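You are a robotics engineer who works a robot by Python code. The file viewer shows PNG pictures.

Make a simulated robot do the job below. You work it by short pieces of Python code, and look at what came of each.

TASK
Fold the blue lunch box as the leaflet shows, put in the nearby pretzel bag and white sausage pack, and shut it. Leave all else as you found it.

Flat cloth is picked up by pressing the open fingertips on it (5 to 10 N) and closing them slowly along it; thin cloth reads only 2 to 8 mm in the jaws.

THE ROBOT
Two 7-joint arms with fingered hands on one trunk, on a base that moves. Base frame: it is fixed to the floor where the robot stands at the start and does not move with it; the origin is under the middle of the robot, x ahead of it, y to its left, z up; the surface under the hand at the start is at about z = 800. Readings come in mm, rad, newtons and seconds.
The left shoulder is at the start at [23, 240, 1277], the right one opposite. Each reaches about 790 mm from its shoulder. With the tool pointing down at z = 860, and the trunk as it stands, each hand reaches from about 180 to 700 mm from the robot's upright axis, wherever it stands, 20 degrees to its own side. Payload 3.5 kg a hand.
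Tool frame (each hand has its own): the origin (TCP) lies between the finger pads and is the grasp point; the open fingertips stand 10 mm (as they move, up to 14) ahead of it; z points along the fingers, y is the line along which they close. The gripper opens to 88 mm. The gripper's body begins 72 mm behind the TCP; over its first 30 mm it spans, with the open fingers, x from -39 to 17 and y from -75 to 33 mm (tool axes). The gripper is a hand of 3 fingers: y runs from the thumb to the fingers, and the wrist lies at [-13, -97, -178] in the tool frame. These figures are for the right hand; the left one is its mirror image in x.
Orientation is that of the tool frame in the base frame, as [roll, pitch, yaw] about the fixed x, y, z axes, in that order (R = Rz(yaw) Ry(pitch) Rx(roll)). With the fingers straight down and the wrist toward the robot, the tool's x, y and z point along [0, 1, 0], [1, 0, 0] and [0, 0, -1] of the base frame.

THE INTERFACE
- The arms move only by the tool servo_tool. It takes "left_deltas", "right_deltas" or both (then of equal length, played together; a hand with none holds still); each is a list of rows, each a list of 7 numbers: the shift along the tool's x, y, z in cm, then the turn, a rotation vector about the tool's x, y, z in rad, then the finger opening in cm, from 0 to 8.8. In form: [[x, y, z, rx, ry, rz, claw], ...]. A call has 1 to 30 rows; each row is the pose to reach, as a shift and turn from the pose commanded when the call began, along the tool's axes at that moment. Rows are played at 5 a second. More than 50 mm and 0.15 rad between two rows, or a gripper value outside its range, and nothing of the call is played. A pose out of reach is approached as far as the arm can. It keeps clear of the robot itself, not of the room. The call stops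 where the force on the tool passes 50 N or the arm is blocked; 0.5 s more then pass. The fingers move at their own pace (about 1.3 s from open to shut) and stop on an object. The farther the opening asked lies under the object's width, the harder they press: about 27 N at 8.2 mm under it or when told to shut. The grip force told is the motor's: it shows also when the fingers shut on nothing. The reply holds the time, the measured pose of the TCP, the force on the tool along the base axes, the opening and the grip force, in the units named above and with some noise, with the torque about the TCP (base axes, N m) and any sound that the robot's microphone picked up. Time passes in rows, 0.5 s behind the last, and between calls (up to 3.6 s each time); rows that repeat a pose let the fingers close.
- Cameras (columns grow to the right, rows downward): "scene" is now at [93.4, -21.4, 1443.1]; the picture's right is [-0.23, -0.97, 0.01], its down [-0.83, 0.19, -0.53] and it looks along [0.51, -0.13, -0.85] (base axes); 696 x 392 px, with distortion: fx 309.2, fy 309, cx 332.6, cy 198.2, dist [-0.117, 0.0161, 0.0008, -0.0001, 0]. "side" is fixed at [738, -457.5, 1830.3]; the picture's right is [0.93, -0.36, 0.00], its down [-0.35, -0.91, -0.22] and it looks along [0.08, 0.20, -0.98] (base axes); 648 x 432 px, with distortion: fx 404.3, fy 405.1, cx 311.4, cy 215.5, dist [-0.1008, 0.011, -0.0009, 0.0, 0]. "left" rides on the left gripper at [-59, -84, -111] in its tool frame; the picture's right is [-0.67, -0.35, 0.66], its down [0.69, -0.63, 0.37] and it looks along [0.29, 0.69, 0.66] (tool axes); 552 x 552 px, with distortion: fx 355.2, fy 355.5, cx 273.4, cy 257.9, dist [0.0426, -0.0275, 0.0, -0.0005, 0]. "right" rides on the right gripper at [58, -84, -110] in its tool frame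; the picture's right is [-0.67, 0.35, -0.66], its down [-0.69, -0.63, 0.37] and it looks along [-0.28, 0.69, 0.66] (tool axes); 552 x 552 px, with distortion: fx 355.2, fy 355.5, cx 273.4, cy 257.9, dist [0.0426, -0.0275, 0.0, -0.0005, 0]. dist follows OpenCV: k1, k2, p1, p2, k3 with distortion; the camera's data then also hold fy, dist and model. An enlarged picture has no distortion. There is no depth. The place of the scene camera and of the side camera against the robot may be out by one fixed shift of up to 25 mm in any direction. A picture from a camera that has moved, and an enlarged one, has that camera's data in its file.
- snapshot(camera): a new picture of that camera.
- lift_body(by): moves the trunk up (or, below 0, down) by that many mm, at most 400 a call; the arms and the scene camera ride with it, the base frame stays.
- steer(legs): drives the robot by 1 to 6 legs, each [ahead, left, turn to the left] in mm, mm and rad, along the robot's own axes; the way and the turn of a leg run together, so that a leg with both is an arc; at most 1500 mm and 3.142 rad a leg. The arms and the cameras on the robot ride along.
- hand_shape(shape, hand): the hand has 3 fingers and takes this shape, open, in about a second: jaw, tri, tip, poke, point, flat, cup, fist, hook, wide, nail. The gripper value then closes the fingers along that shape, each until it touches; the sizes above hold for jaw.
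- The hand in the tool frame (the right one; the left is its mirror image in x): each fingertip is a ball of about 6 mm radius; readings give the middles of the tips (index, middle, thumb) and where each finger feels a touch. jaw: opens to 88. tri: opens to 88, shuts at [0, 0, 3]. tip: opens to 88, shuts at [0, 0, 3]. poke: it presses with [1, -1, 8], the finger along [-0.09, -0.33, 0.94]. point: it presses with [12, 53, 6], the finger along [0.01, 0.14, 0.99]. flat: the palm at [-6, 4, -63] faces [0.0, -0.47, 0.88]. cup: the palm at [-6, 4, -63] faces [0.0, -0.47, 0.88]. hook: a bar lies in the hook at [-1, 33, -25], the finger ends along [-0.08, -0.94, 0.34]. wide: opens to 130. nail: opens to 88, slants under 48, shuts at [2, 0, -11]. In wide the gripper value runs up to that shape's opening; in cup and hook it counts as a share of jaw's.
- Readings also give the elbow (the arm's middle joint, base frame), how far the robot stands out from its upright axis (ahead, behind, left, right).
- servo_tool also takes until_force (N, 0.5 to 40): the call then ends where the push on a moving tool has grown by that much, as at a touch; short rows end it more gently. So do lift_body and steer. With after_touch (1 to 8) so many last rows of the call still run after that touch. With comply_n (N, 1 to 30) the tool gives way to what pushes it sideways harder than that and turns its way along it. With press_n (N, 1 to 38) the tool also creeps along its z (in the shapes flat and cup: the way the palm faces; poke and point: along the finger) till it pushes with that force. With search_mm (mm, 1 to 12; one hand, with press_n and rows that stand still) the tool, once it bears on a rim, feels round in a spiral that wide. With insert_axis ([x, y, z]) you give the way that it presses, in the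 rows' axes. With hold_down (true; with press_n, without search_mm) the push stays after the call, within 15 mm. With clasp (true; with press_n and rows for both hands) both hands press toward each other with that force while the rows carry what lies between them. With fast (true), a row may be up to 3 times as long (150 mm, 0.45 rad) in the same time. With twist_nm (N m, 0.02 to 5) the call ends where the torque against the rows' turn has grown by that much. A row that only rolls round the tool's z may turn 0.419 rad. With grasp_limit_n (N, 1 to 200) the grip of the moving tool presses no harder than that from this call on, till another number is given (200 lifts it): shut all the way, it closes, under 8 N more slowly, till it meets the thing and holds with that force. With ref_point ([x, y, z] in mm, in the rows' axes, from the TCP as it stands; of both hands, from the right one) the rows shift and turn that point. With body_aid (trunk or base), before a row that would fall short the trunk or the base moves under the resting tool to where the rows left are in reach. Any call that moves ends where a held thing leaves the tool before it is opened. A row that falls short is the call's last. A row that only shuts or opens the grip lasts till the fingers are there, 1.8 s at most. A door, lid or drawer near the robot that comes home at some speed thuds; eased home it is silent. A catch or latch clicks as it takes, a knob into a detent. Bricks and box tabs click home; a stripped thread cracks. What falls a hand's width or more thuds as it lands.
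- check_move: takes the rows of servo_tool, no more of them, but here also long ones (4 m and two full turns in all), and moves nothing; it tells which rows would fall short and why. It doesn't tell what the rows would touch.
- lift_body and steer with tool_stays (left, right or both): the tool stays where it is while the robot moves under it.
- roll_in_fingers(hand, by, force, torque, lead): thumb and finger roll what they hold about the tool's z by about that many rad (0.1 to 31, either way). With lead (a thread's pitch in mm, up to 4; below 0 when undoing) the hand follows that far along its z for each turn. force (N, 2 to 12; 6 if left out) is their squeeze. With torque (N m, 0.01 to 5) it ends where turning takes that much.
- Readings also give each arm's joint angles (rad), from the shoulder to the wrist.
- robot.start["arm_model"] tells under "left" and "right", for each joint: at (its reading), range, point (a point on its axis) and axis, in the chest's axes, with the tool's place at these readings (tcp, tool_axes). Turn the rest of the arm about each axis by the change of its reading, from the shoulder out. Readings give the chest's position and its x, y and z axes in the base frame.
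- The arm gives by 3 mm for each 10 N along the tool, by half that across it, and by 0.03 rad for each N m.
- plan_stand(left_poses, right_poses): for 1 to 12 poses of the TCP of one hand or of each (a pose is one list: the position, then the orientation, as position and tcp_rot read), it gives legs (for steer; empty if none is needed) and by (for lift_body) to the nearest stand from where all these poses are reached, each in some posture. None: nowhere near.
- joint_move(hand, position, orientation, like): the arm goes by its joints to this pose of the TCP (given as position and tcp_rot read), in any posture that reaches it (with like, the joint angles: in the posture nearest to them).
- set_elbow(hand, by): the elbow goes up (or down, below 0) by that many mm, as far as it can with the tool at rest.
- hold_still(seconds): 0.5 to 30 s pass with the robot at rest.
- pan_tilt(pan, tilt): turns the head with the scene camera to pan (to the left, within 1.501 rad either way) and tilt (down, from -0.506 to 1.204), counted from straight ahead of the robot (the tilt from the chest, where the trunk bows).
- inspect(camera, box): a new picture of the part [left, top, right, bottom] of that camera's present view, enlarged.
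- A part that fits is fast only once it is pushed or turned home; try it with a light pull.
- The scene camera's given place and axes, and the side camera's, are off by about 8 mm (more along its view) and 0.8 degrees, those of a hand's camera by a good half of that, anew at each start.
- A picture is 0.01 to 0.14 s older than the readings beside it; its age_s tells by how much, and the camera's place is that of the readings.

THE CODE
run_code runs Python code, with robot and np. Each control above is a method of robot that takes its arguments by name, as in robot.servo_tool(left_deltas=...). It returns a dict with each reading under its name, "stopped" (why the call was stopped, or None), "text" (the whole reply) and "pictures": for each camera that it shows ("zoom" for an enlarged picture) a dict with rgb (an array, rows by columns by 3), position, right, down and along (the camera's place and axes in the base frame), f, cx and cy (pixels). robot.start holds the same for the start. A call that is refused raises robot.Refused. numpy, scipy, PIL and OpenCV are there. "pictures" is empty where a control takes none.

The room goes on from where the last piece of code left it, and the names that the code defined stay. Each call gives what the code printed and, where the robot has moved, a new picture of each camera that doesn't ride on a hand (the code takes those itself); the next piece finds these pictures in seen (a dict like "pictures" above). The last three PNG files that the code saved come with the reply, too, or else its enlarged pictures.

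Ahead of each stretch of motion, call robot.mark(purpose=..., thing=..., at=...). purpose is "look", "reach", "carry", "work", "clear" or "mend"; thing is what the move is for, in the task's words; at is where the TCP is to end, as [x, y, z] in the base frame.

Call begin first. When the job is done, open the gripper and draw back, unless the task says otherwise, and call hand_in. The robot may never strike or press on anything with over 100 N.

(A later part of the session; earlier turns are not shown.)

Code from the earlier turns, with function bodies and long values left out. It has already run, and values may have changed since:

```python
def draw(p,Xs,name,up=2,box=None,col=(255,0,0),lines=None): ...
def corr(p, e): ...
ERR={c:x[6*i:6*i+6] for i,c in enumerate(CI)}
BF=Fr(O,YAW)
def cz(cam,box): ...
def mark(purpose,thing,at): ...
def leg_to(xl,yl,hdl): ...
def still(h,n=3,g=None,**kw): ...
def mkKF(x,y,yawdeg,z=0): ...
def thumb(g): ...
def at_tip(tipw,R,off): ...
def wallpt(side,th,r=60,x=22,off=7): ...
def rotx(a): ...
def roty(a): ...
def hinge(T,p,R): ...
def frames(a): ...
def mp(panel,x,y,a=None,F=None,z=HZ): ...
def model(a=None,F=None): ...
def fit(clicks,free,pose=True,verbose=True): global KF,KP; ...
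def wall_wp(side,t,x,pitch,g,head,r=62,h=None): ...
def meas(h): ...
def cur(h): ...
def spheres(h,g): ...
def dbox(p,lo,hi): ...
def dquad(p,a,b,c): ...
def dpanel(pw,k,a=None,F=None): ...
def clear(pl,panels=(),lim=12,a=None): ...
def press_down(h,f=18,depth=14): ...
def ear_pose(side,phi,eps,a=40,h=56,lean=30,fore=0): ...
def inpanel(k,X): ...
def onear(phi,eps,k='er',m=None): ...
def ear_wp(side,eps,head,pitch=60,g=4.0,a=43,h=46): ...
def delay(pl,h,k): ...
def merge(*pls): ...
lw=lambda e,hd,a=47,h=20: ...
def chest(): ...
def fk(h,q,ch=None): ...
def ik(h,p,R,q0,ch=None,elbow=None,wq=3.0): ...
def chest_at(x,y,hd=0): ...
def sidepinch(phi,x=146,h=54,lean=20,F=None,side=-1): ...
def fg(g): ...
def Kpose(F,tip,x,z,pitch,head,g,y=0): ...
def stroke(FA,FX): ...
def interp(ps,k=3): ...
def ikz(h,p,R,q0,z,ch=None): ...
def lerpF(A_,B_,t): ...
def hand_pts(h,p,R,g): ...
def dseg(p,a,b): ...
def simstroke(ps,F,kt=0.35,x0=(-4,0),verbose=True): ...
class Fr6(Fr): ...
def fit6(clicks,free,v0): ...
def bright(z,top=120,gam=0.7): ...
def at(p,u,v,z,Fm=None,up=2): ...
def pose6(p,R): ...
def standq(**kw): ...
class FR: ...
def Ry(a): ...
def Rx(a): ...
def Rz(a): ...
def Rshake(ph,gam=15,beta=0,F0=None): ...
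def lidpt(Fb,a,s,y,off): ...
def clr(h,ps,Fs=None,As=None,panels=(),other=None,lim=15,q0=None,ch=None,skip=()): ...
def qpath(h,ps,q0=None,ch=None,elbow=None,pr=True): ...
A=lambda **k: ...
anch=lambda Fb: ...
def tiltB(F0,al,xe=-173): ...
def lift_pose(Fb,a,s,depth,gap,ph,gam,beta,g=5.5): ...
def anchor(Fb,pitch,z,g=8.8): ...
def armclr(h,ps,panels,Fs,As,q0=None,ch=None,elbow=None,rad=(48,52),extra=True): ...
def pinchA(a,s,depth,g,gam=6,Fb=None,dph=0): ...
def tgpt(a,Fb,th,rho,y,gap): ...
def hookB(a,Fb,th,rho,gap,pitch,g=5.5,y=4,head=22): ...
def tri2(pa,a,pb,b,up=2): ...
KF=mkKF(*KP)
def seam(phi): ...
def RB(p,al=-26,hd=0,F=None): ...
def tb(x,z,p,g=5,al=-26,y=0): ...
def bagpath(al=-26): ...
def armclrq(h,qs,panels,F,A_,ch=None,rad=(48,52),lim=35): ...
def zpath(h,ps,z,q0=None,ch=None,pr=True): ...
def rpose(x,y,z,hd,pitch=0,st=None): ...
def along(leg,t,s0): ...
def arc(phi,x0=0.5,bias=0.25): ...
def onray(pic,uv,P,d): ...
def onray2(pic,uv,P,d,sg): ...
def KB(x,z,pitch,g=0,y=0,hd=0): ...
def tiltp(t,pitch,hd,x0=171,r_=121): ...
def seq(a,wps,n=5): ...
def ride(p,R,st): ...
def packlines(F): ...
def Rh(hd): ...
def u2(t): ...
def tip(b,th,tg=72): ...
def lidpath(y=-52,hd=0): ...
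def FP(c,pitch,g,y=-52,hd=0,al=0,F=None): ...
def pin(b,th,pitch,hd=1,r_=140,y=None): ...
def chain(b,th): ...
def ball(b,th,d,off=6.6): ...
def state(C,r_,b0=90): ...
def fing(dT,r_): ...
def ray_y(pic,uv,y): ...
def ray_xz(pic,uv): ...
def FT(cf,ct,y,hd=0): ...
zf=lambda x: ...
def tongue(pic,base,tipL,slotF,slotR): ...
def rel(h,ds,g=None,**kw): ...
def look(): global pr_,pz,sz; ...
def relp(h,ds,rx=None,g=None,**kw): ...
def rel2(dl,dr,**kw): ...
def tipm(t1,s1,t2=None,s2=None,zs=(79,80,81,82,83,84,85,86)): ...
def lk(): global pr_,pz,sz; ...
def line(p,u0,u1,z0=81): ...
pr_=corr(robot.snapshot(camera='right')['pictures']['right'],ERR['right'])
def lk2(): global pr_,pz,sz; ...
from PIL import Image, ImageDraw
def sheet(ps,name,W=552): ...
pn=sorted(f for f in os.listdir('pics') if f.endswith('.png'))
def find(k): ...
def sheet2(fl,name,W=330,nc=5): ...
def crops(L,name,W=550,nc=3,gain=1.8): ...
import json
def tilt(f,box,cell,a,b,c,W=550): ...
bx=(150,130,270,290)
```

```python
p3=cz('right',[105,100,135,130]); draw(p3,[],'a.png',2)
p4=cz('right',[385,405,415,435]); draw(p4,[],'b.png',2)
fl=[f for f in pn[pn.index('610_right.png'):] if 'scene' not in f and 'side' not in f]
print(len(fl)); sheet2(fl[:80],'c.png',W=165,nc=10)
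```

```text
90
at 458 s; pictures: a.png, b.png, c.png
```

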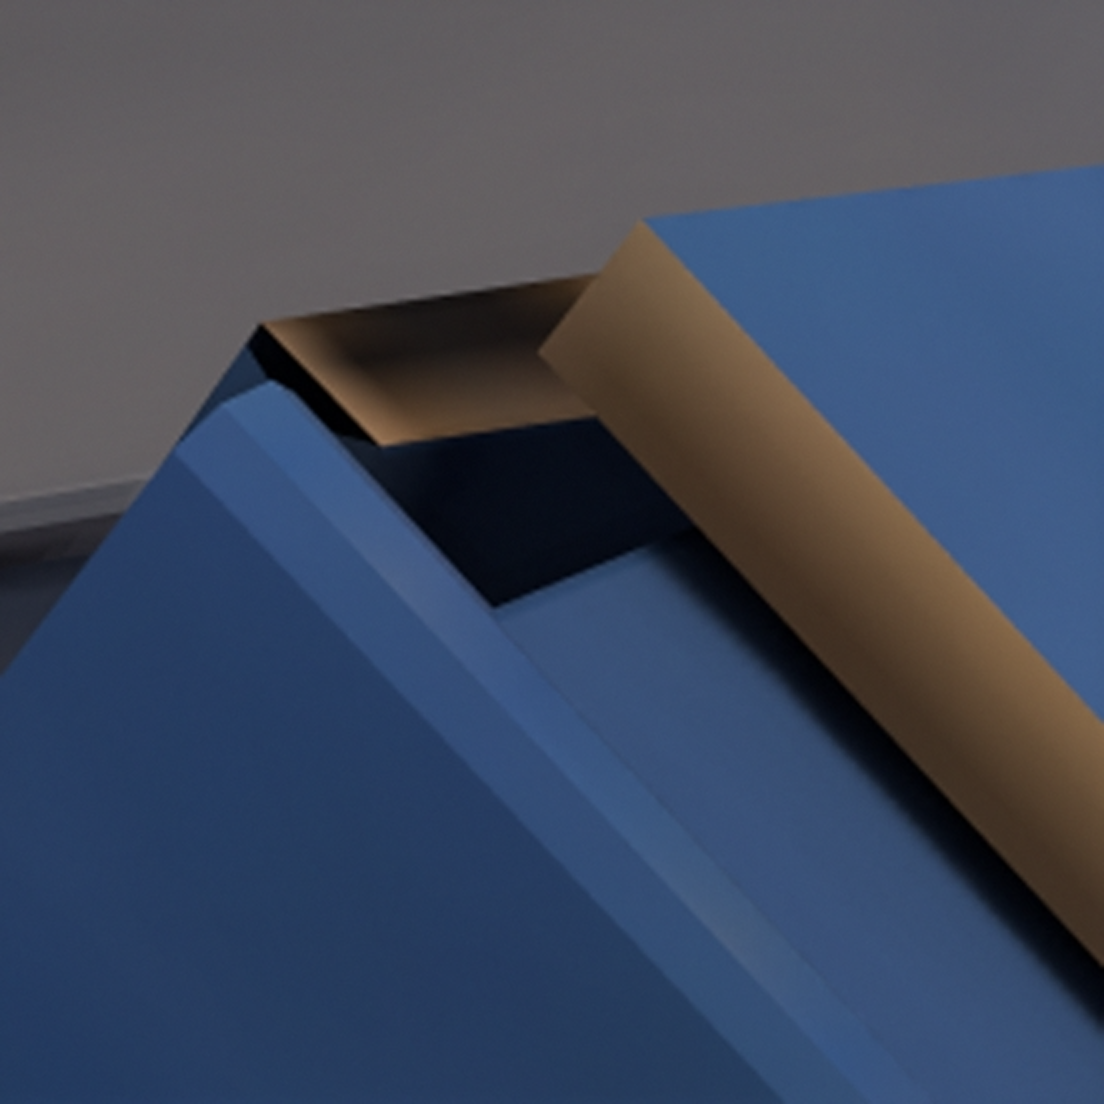

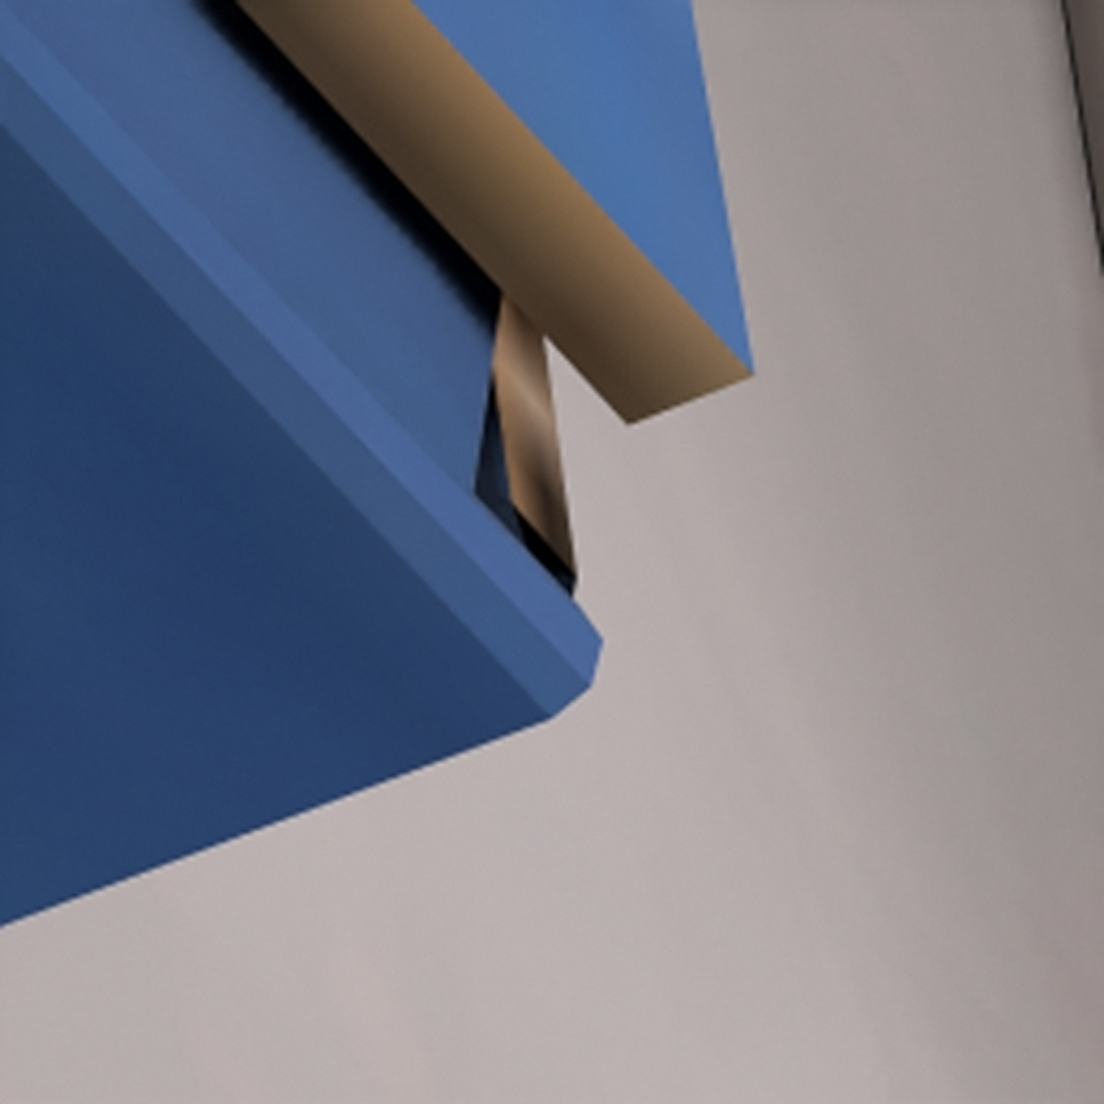

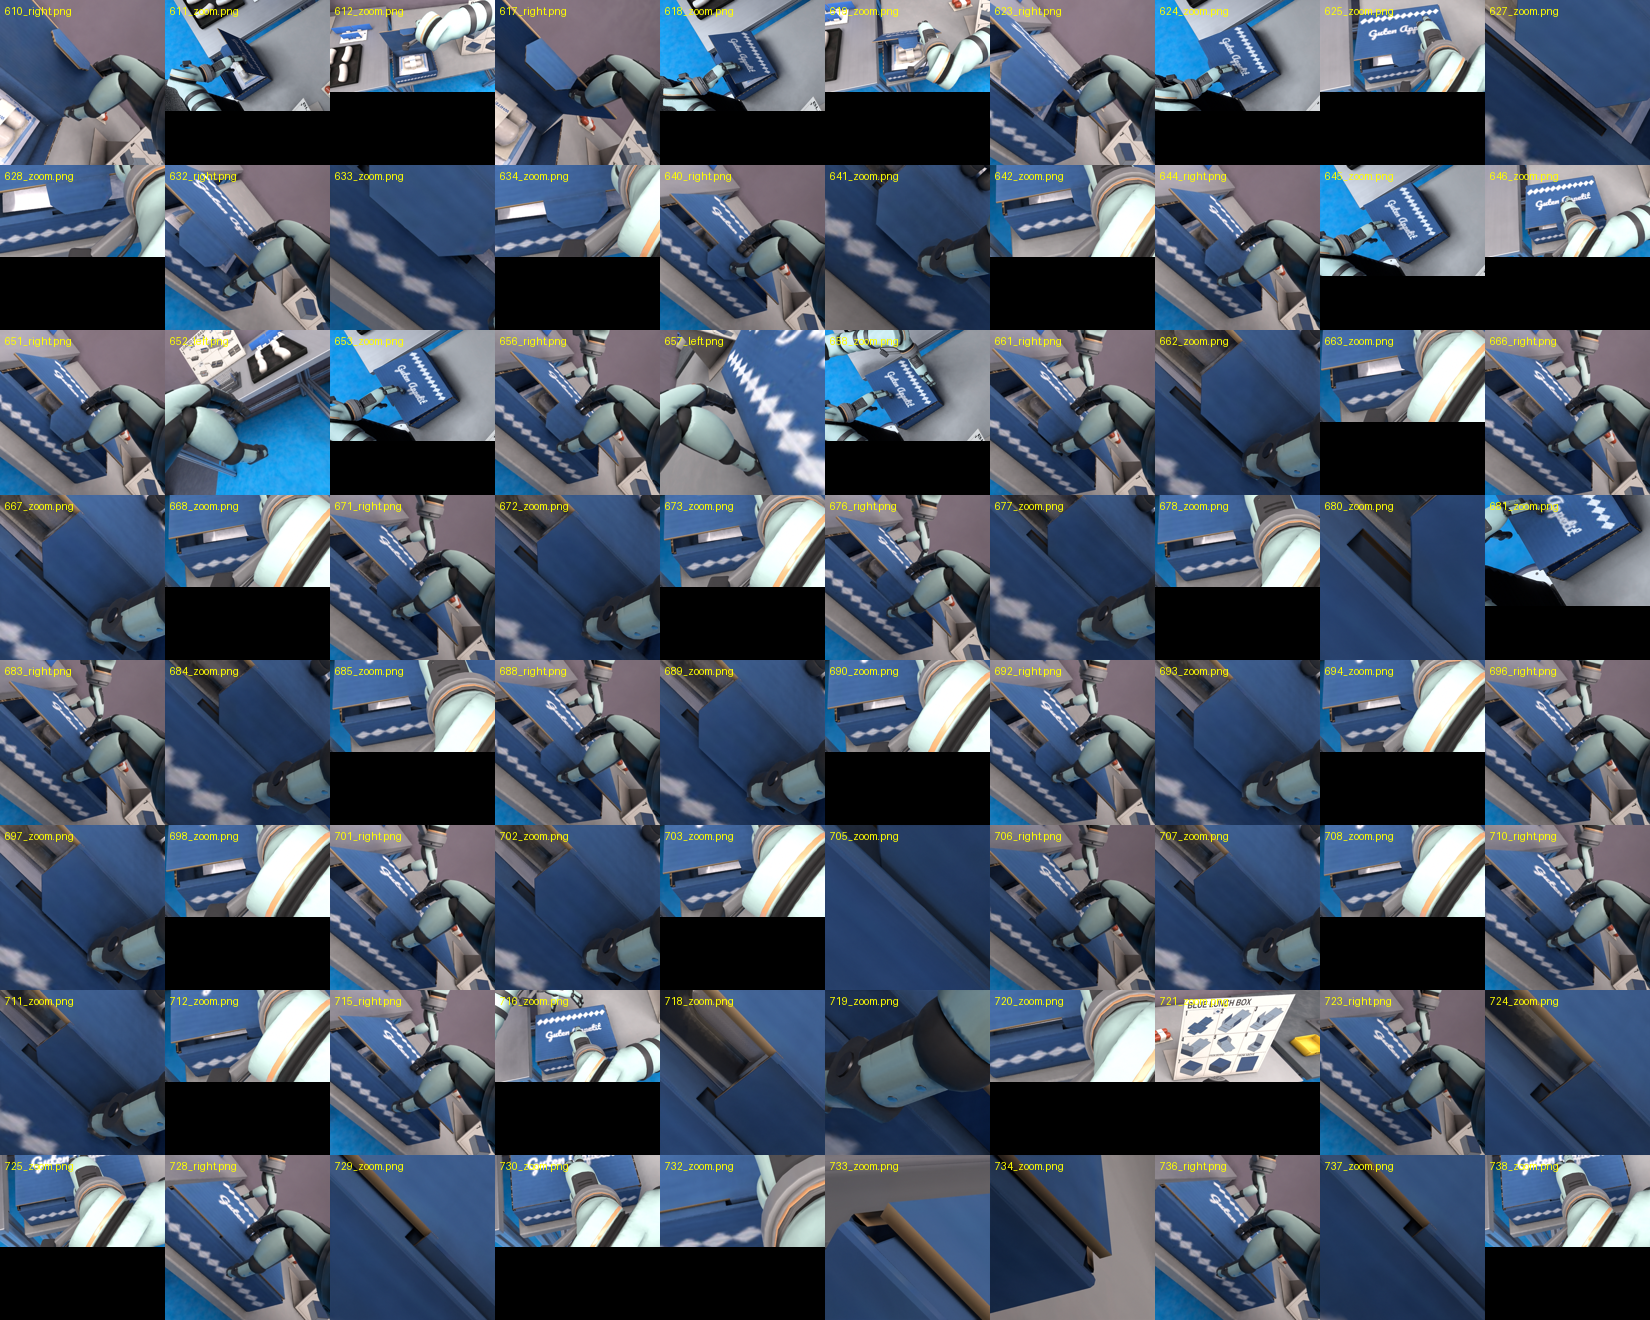

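```python
def tl(p,u0,u1,z0=81,yaw=-0.007):
    a=at(p,*u0,z0,KF); b0=at(p,*u1,z0,KF)-a; b1=at(p,*u1,z0+1,KF)-a
    f=lambda b:b[1]-yaw*b[0]; t=f(b0)/(f(b0)-f(b1)); b=b0+t*(b1-b0); return round(float(np.degrees(np.arctan2(b[2],b[0]))),1),b.round(2)
print('now L',tl(p3,(495,607),(690,528)),'side wall',tl(p3,(263,324),(596,274),78.8),'lid',tl(p3,(643,219),(1100,164),85.5))
print('now R',tl(p4,(474,492),(500,295)),'side wall',tl(p4,(577,578),(545,337),78.8),'lid',tl(p4,(754,375),(692,2),85.5))
crops([('715_right.png',(0,110,50,160)),('723_right.png',(0,110,50,160)),('728_right.png',(0,85,50,135)),('715_right.png',(340,450,390,500)),('723_right.png',(340,450,390,500)),('696_right.png',(320,490,370,540))],'a.png',gain=2.2)
```

```text
now L (15.6, array([ 4.01, -0.03,  1.12])) side wall (1.3, array([ 8.63, -0.06,  0.19])) lid (0.1, array([12.75, -0.09,  0.03]))
now R (14.8, array([ 4.09, -0.03,  1.08])) side wall (0.5, array([ 5.72, -0.04,  0.05])) lid (-0.2, array([ 8.96, -0.06, -0.03]))
at 458 s; pictures: a.png
```

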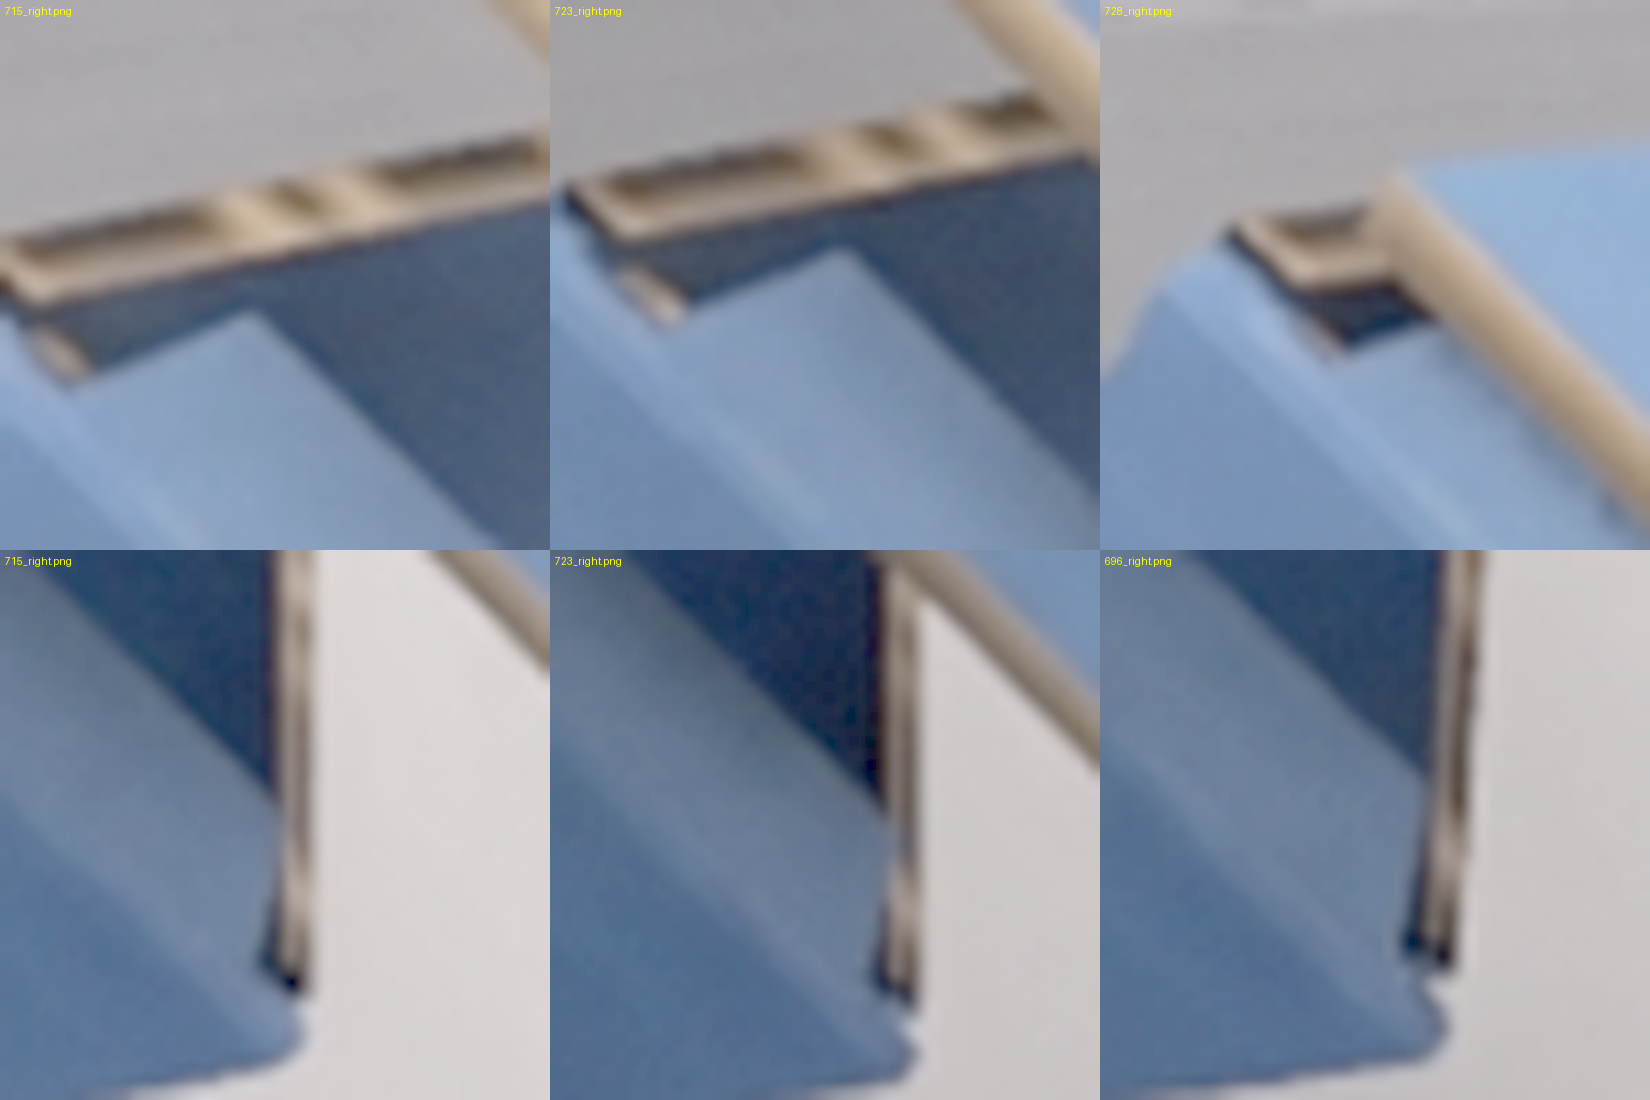

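```python
def ld(f):
    J=json.load(open('pics/'+f[:-4]+'.json')); q=dict(pr_); 
    for k in('position','right','down','along'): q[k]=np.array(J[k])
    q['rgb']=np.array(Image.open('pics/'+f).convert('RGB')); return corr(q,ERR['right'])
def cv(p,box,cell): return (2*(box[0]+(p[0]-cell[0]*550)/11),2*(box[1]+(p[1]-cell[1]*550)/11))
q=ld('715_right.png'); b=(0,110,50,160)
print(tl(q,cv((72,383),b,(0,0)),cv((250,311),b,(0,0))),tl(q,cv((40,305),b,(0,0)),cv((548,198),b,(0,0)),78.8))
q=ld('723_right.png')
print(tl(q,cv((668,321),b,(1,0)),cv((842,249),b,(1,0))),tl(q,cv((630,241),b,(1,0)),cv((1080,163),b,(1,0)),78.8))
```

```text
(17.1, array([ 5.99, -0.04,  1.85])) (0.6, array([21.56, -0.15,  0.24]))
(19.0, array([ 5.74, -0.04,  1.97])) (-1.4, array([19.1 , -0.13, -0.48]))
at 458 s; pictures: none, as the robot has not moved
```

```python
crops([('627_zoom.png',(370,390,480,500)),('583_right.png',(5,275,45,315)),('583_right.png',(35,165,75,205)),('546_left.png',(440,360,490,410)),('558_left.png',(440,350,490,400)),('583_right.png',(55,50,105,100))],'a.png',gain=2.6)
crops([('587_right.png',(0,0,300,552)),('592_right.png',None),('617_right.png',(0,250,300,552)),('623_right.png',(0,150,400,552)),('541_left.png',None),('546_left.png',None)],'b.png',gain=1.8)
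```

```text
at 458 s; pictures: a.png, b.png
```

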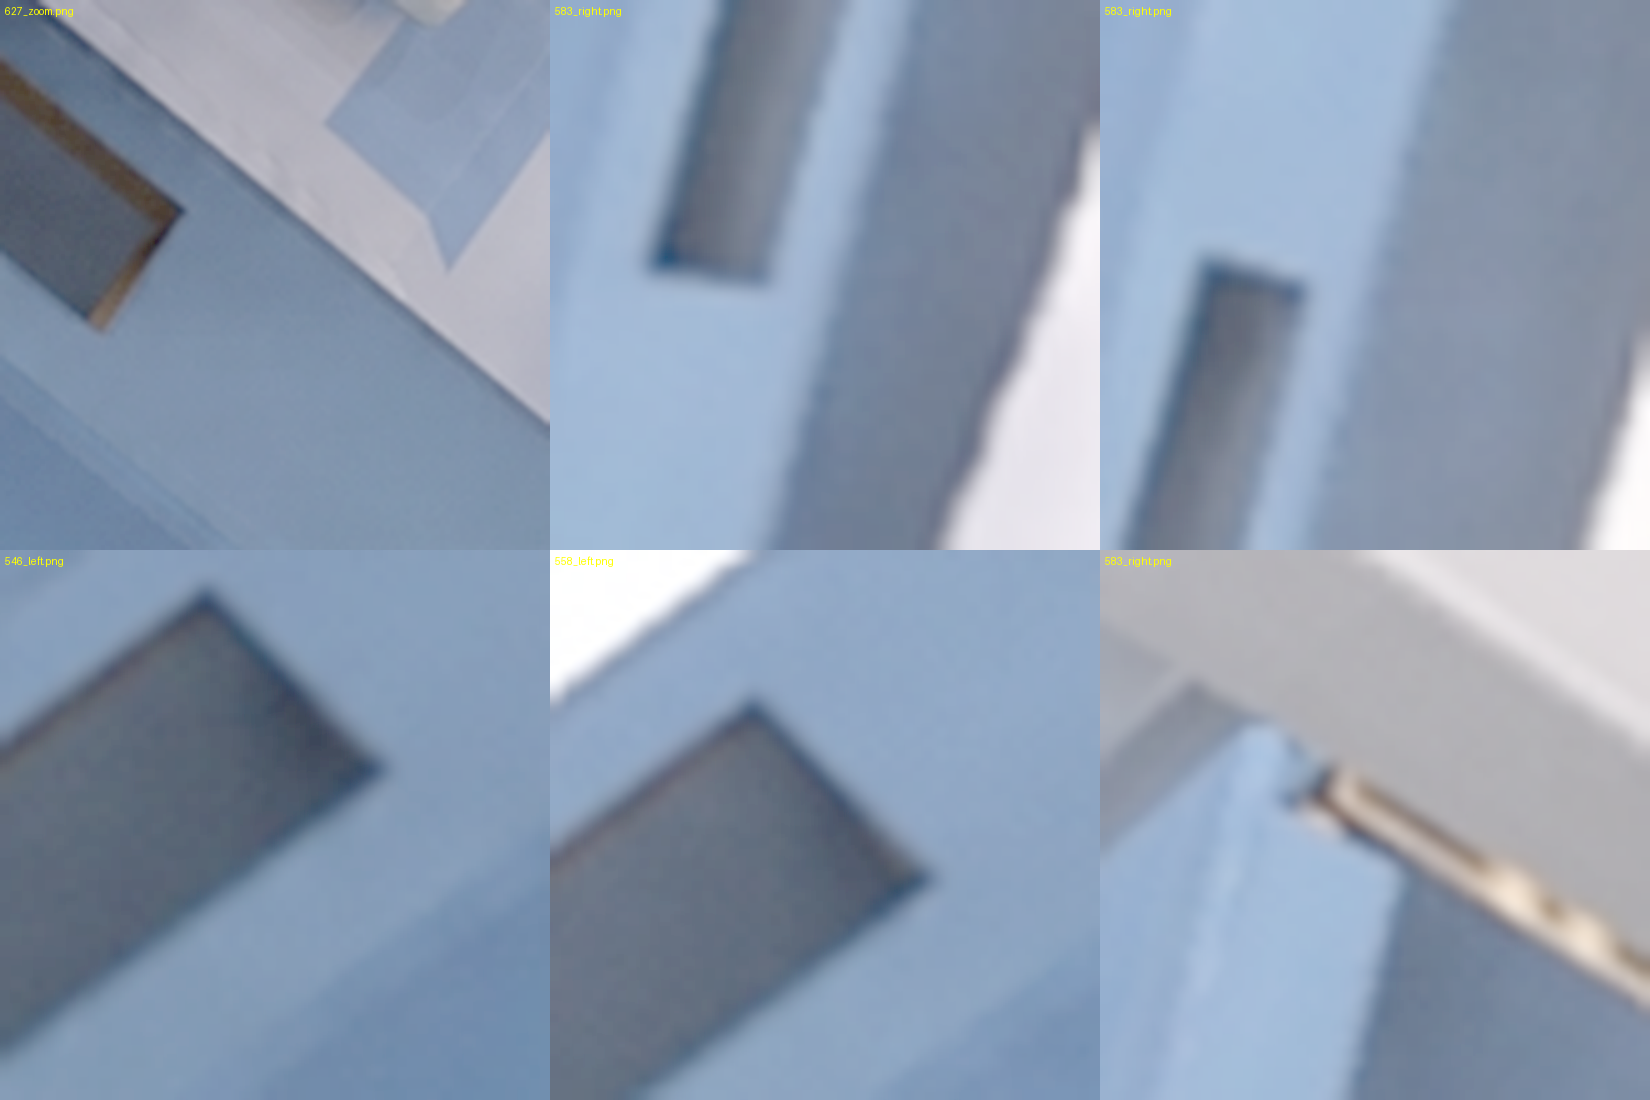

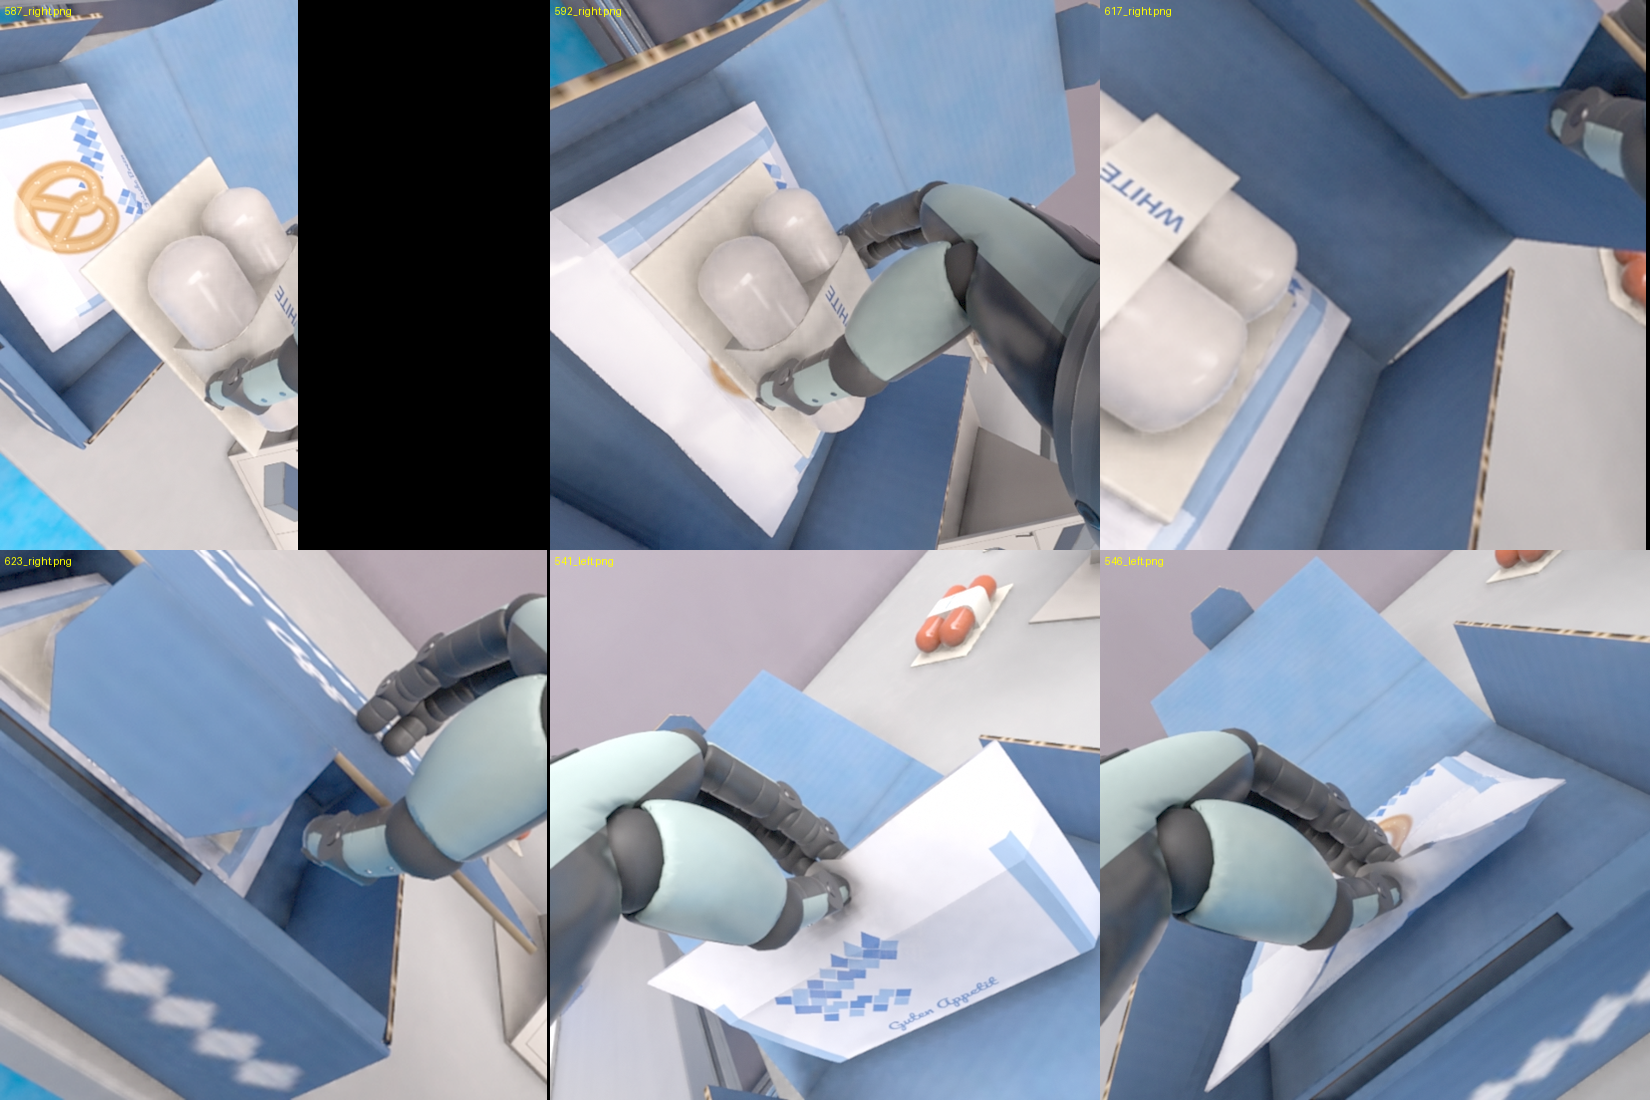

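```python
import cv2
def rays(f,pts):
    J=json.load(open('pics/'+f[:-4]+'.json')); pts=np.array(pts,float)
    if 'zoom' in f: n=(pts-[J['cx'],J['cy']])/J['f']
    else: n=cv2.undistortPoints(pts[:,None,:],np.array([[355.2,0,273.4],[0,355.5,257.9],[0,0,1]]),np.array([0.0426,-0.0275,0,-0.0005,0]))[:,0]
    return np.array(J['position']),[np.array(J['along'])+np.array(J['right'])*x+np.array(J['down'])*y for x,y in n]
def cvp(p,box,cell,W=550):
    s=W/max(box[2]-box[0],box[3]-box[1]); return (box[0]+(p[0]-cell[0]*W)/s-0.5,box[1]+(p[1]-cell[1]*W)/s-0.5)
def tilt2(f,a,b,c):
    o,(ra,rb,rc)=rays(f,[a,b,c]); z=BF.w((0,0,81))[2]; on=lambda r:o+r*(z-o[2])/r[2]
    A=on(ra); e=on(rc)-A; L=np.linalg.norm(e); e/=L; B=o+rb*((A-o)@e)/(rb@e)
    print(f,'len %.1f'%np.linalg.norm(B-A),'tilt %.1f'%np.degrees(np.arcsin((B-A)[2]/np.linalg.norm(B-A))),'sens %.2f'%abs((ra@e)/ra[2]),'base %.0f'%L)
b=(370,390,480,500); tilt2('627_zoom.png',cvp((101,334),b,(0,0)),cvp((186,210),b,(0,0)),cvp((0,251),b,(0,0)))
b=(440,360,490,410); tilt2('546_left.png',cvp((389,769),b,(0,1)),cvp((206,586),b,(0,1)),(225,547))
b=(440,350,490,400); tilt2('558_left.png',cvp((938,879),b,(1,1)),cvp((753,696),b,(1,1)),cvp((1105,1098),(380,330,500,450),(2,1)))
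b=(55,50,105,100); tilt2('583_right.png',cvp((1285,812),b,(2,1)),cvp((1405,872),b,(2,1)),cvp((645,272),(5,275,45,315),(1,0)))
crops([('627_zoom.png',None),('680_zoom.png',None),('546_left.png',(200,330,552,552))],'a.png',gain=2.6)
```

```text
627_zoom.png len 3.9 tilt 13.2 sens 0.31 base 3
546_left.png len 5.2 tilt -11.5 sens 0.13 base 65
558_left.png len 4.4 tilt 5.2 sens 0.15 base 24
583_right.png len 6.1 tilt 11.4 sens 0.66 base 136
at 458 s; pictures: a.png
```

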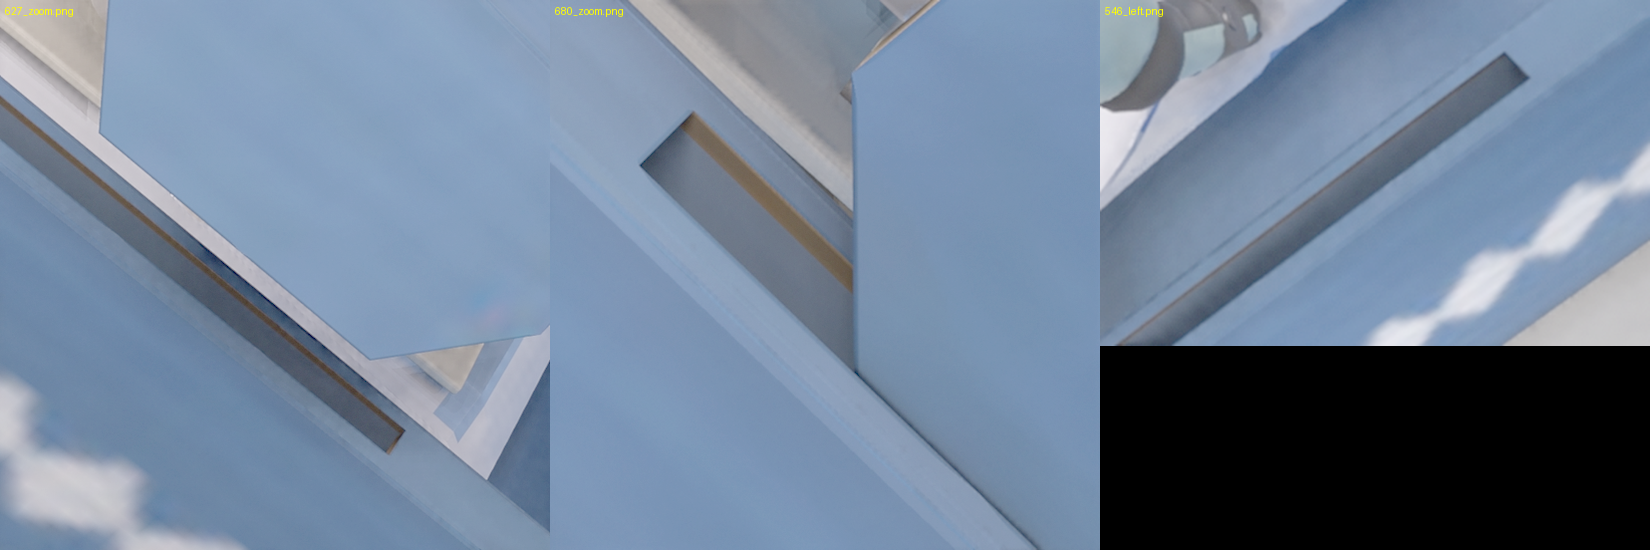

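```python
from scipy.ndimage import map_coordinates
def proj(f,P):
    J=json.load(open('pics/'+f[:-4]+'.json')); d=P-np.array(J['position'])
    x=d@np.array(J['right'])/(d@np.array(J['along'])); y=d@np.array(J['down'])/(d@np.array(J['along']))
    if 'zoom' in f: return x*J['f']+J['cx'],y*J['f']+J['cy']
    r2=x*x+y*y; s=1+0.0426*r2-0.0275*r2*r2
    return (x*s-0.0005*(r2+2*x*x))*355.2+273.4,(y*s-0.001*x*y)*355.5+257.9
def rect(f,a,c,xs=np.arange(-8,14,0.1),ys=np.arange(-8,75,0.25),zc=0):
    o,(ra,rc)=rays(f,[a,c]); z=BF.w((0,0,81+zc))[2]; on=lambda r:o+r*(z-o[2])/r[2]
    A=on(ra); e=on(rc)-A; L=np.linalg.norm(e); e/=L; n=np.array([e[1],-e[0],0]); n*=np.sign(n@BF.R[:,0])
    P=A+xs[:,None,None]*n+ys[None,:,None]*e; u,v=proj(f,P)
    im=np.array(Image.open('pics/'+f).convert('RGB')).astype(float)
    out=np.stack([map_coordinates(im[...,k],[v,u],order=1,cval=0) for k in range(3)],-1)
    return out,((A-o)@n)/(o[2]-z),L
SL={'380_zoom.png':((222,208),(250,290)),'383_zoom.png':(cvp((146,324),(90,190,250,350),(0,0)),cvp((214,516),(90,190,250,350),(0,0))),
'467_zoom.png':(cvp((110,831),(110,210,270,370),(0,1)),cvp((189,1006),(110,210,270,370),(0,1))),
'470_zoom.png':(cvp((660,831),(110,210,270,370),(1,1)),cvp((739,1006),(110,210,270,370),(1,1))),
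'482_zoom.png':(cvp((165,150),(120,230,280,390),(0,0)),cvp((264,311),(120,230,280,390),(0,0))),
'542_zoom.png':(cvp((700,226),(120,190,320,390),(1,0)),cvp((795,379),(120,190,320,390),(1,0))),
'547_zoom.png':(cvp((1116,146),(170,230,330,390),(2,0)),cvp((1234,335),(170,230,330,390),(2,0))),
'559_zoom.png':(cvp((16,697),(170,230,330,390),(0,1)),cvp((135,886),(170,230,330,390),(0,1))),
'546_left.png':((474.9,379.4),(225,547)),'558_left.png':((474.8,379.4),(380.6,449)),'583_right.png':(cvp((592,1013),(0,160,120,320),(1,1)),cvp((696,631),(0,160,120,320),(1,1))),
'627_zoom.png':((389.7,456.3),(0,143))}
ims=[]
for f,(a,c) in SL.items():
    o_,k,L=rect(f,a,c); print(f,'k %.2f L %.1f'%(k,L))
    im=Image.fromarray((255*(o_/255)**(1/2.2)).astype('uint8')).resize((550,300)); ImageDraw.Draw(im).text((5,5),f,fill=(255,255,0)); ims.append(im)
sh=Image.new('RGB',(1650,1200))
for i,im in enumerate(ims): sh.paste(im,((i%3)*550,(i//3)*300))
sh.save('a.png')
```

```text
380_zoom.png k -0.45 L 61.9
383_zoom.png k -0.44 L 64.2
467_zoom.png k -0.43 L 64.5
470_zoom.png k -0.43 L 64.5
482_zoom.png k -0.28 L 64.9
542_zoom.png k -0.28 L 64.6
547_zoom.png k -0.28 L 63.9
559_zoom.png k -0.28 L 64.1
546_left.png k 0.46 L 65.1
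558_left.png k 0.45 L 24.0
583_right.png k 0.29 L 63.3
627_zoom.png k 0.83 L 58.5
at 458 s; pictures: a.png
```

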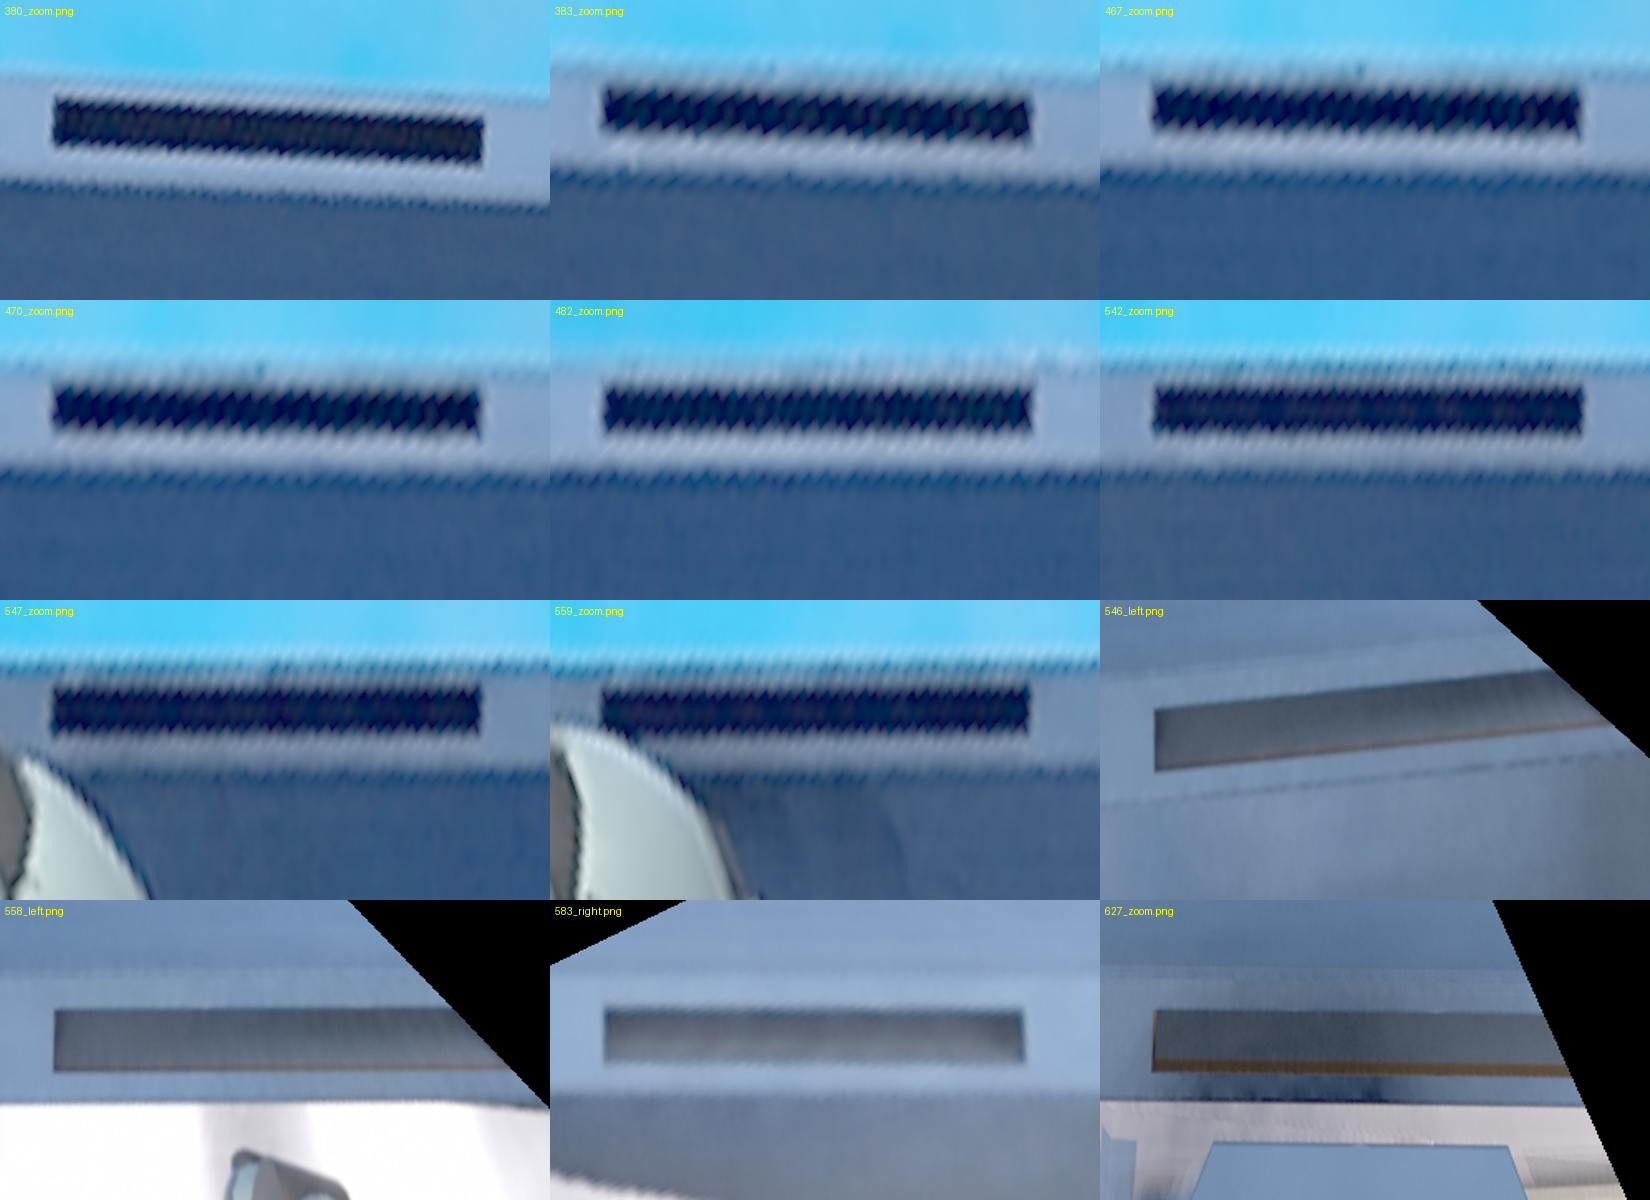

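```python
ZL=['662_zoom.png','667_zoom.png','672_zoom.png','677_zoom.png','684_zoom.png','689_zoom.png','693_zoom.png','697_zoom.png','702_zoom.png','707_zoom.png','711_zoom.png']
crops([(f,(340,450,452,552)) for f in ZL]+[('627_zoom.png',(340,390,452,492))],'a.png',W=412,nc=4,gain=2.8)
crops([(f,(30,130,142,242)) for f in ZL],'b.png',W=412,nc=4,gain=2.8)
```

```text
at 458 s; pictures: a.png, b.png
```

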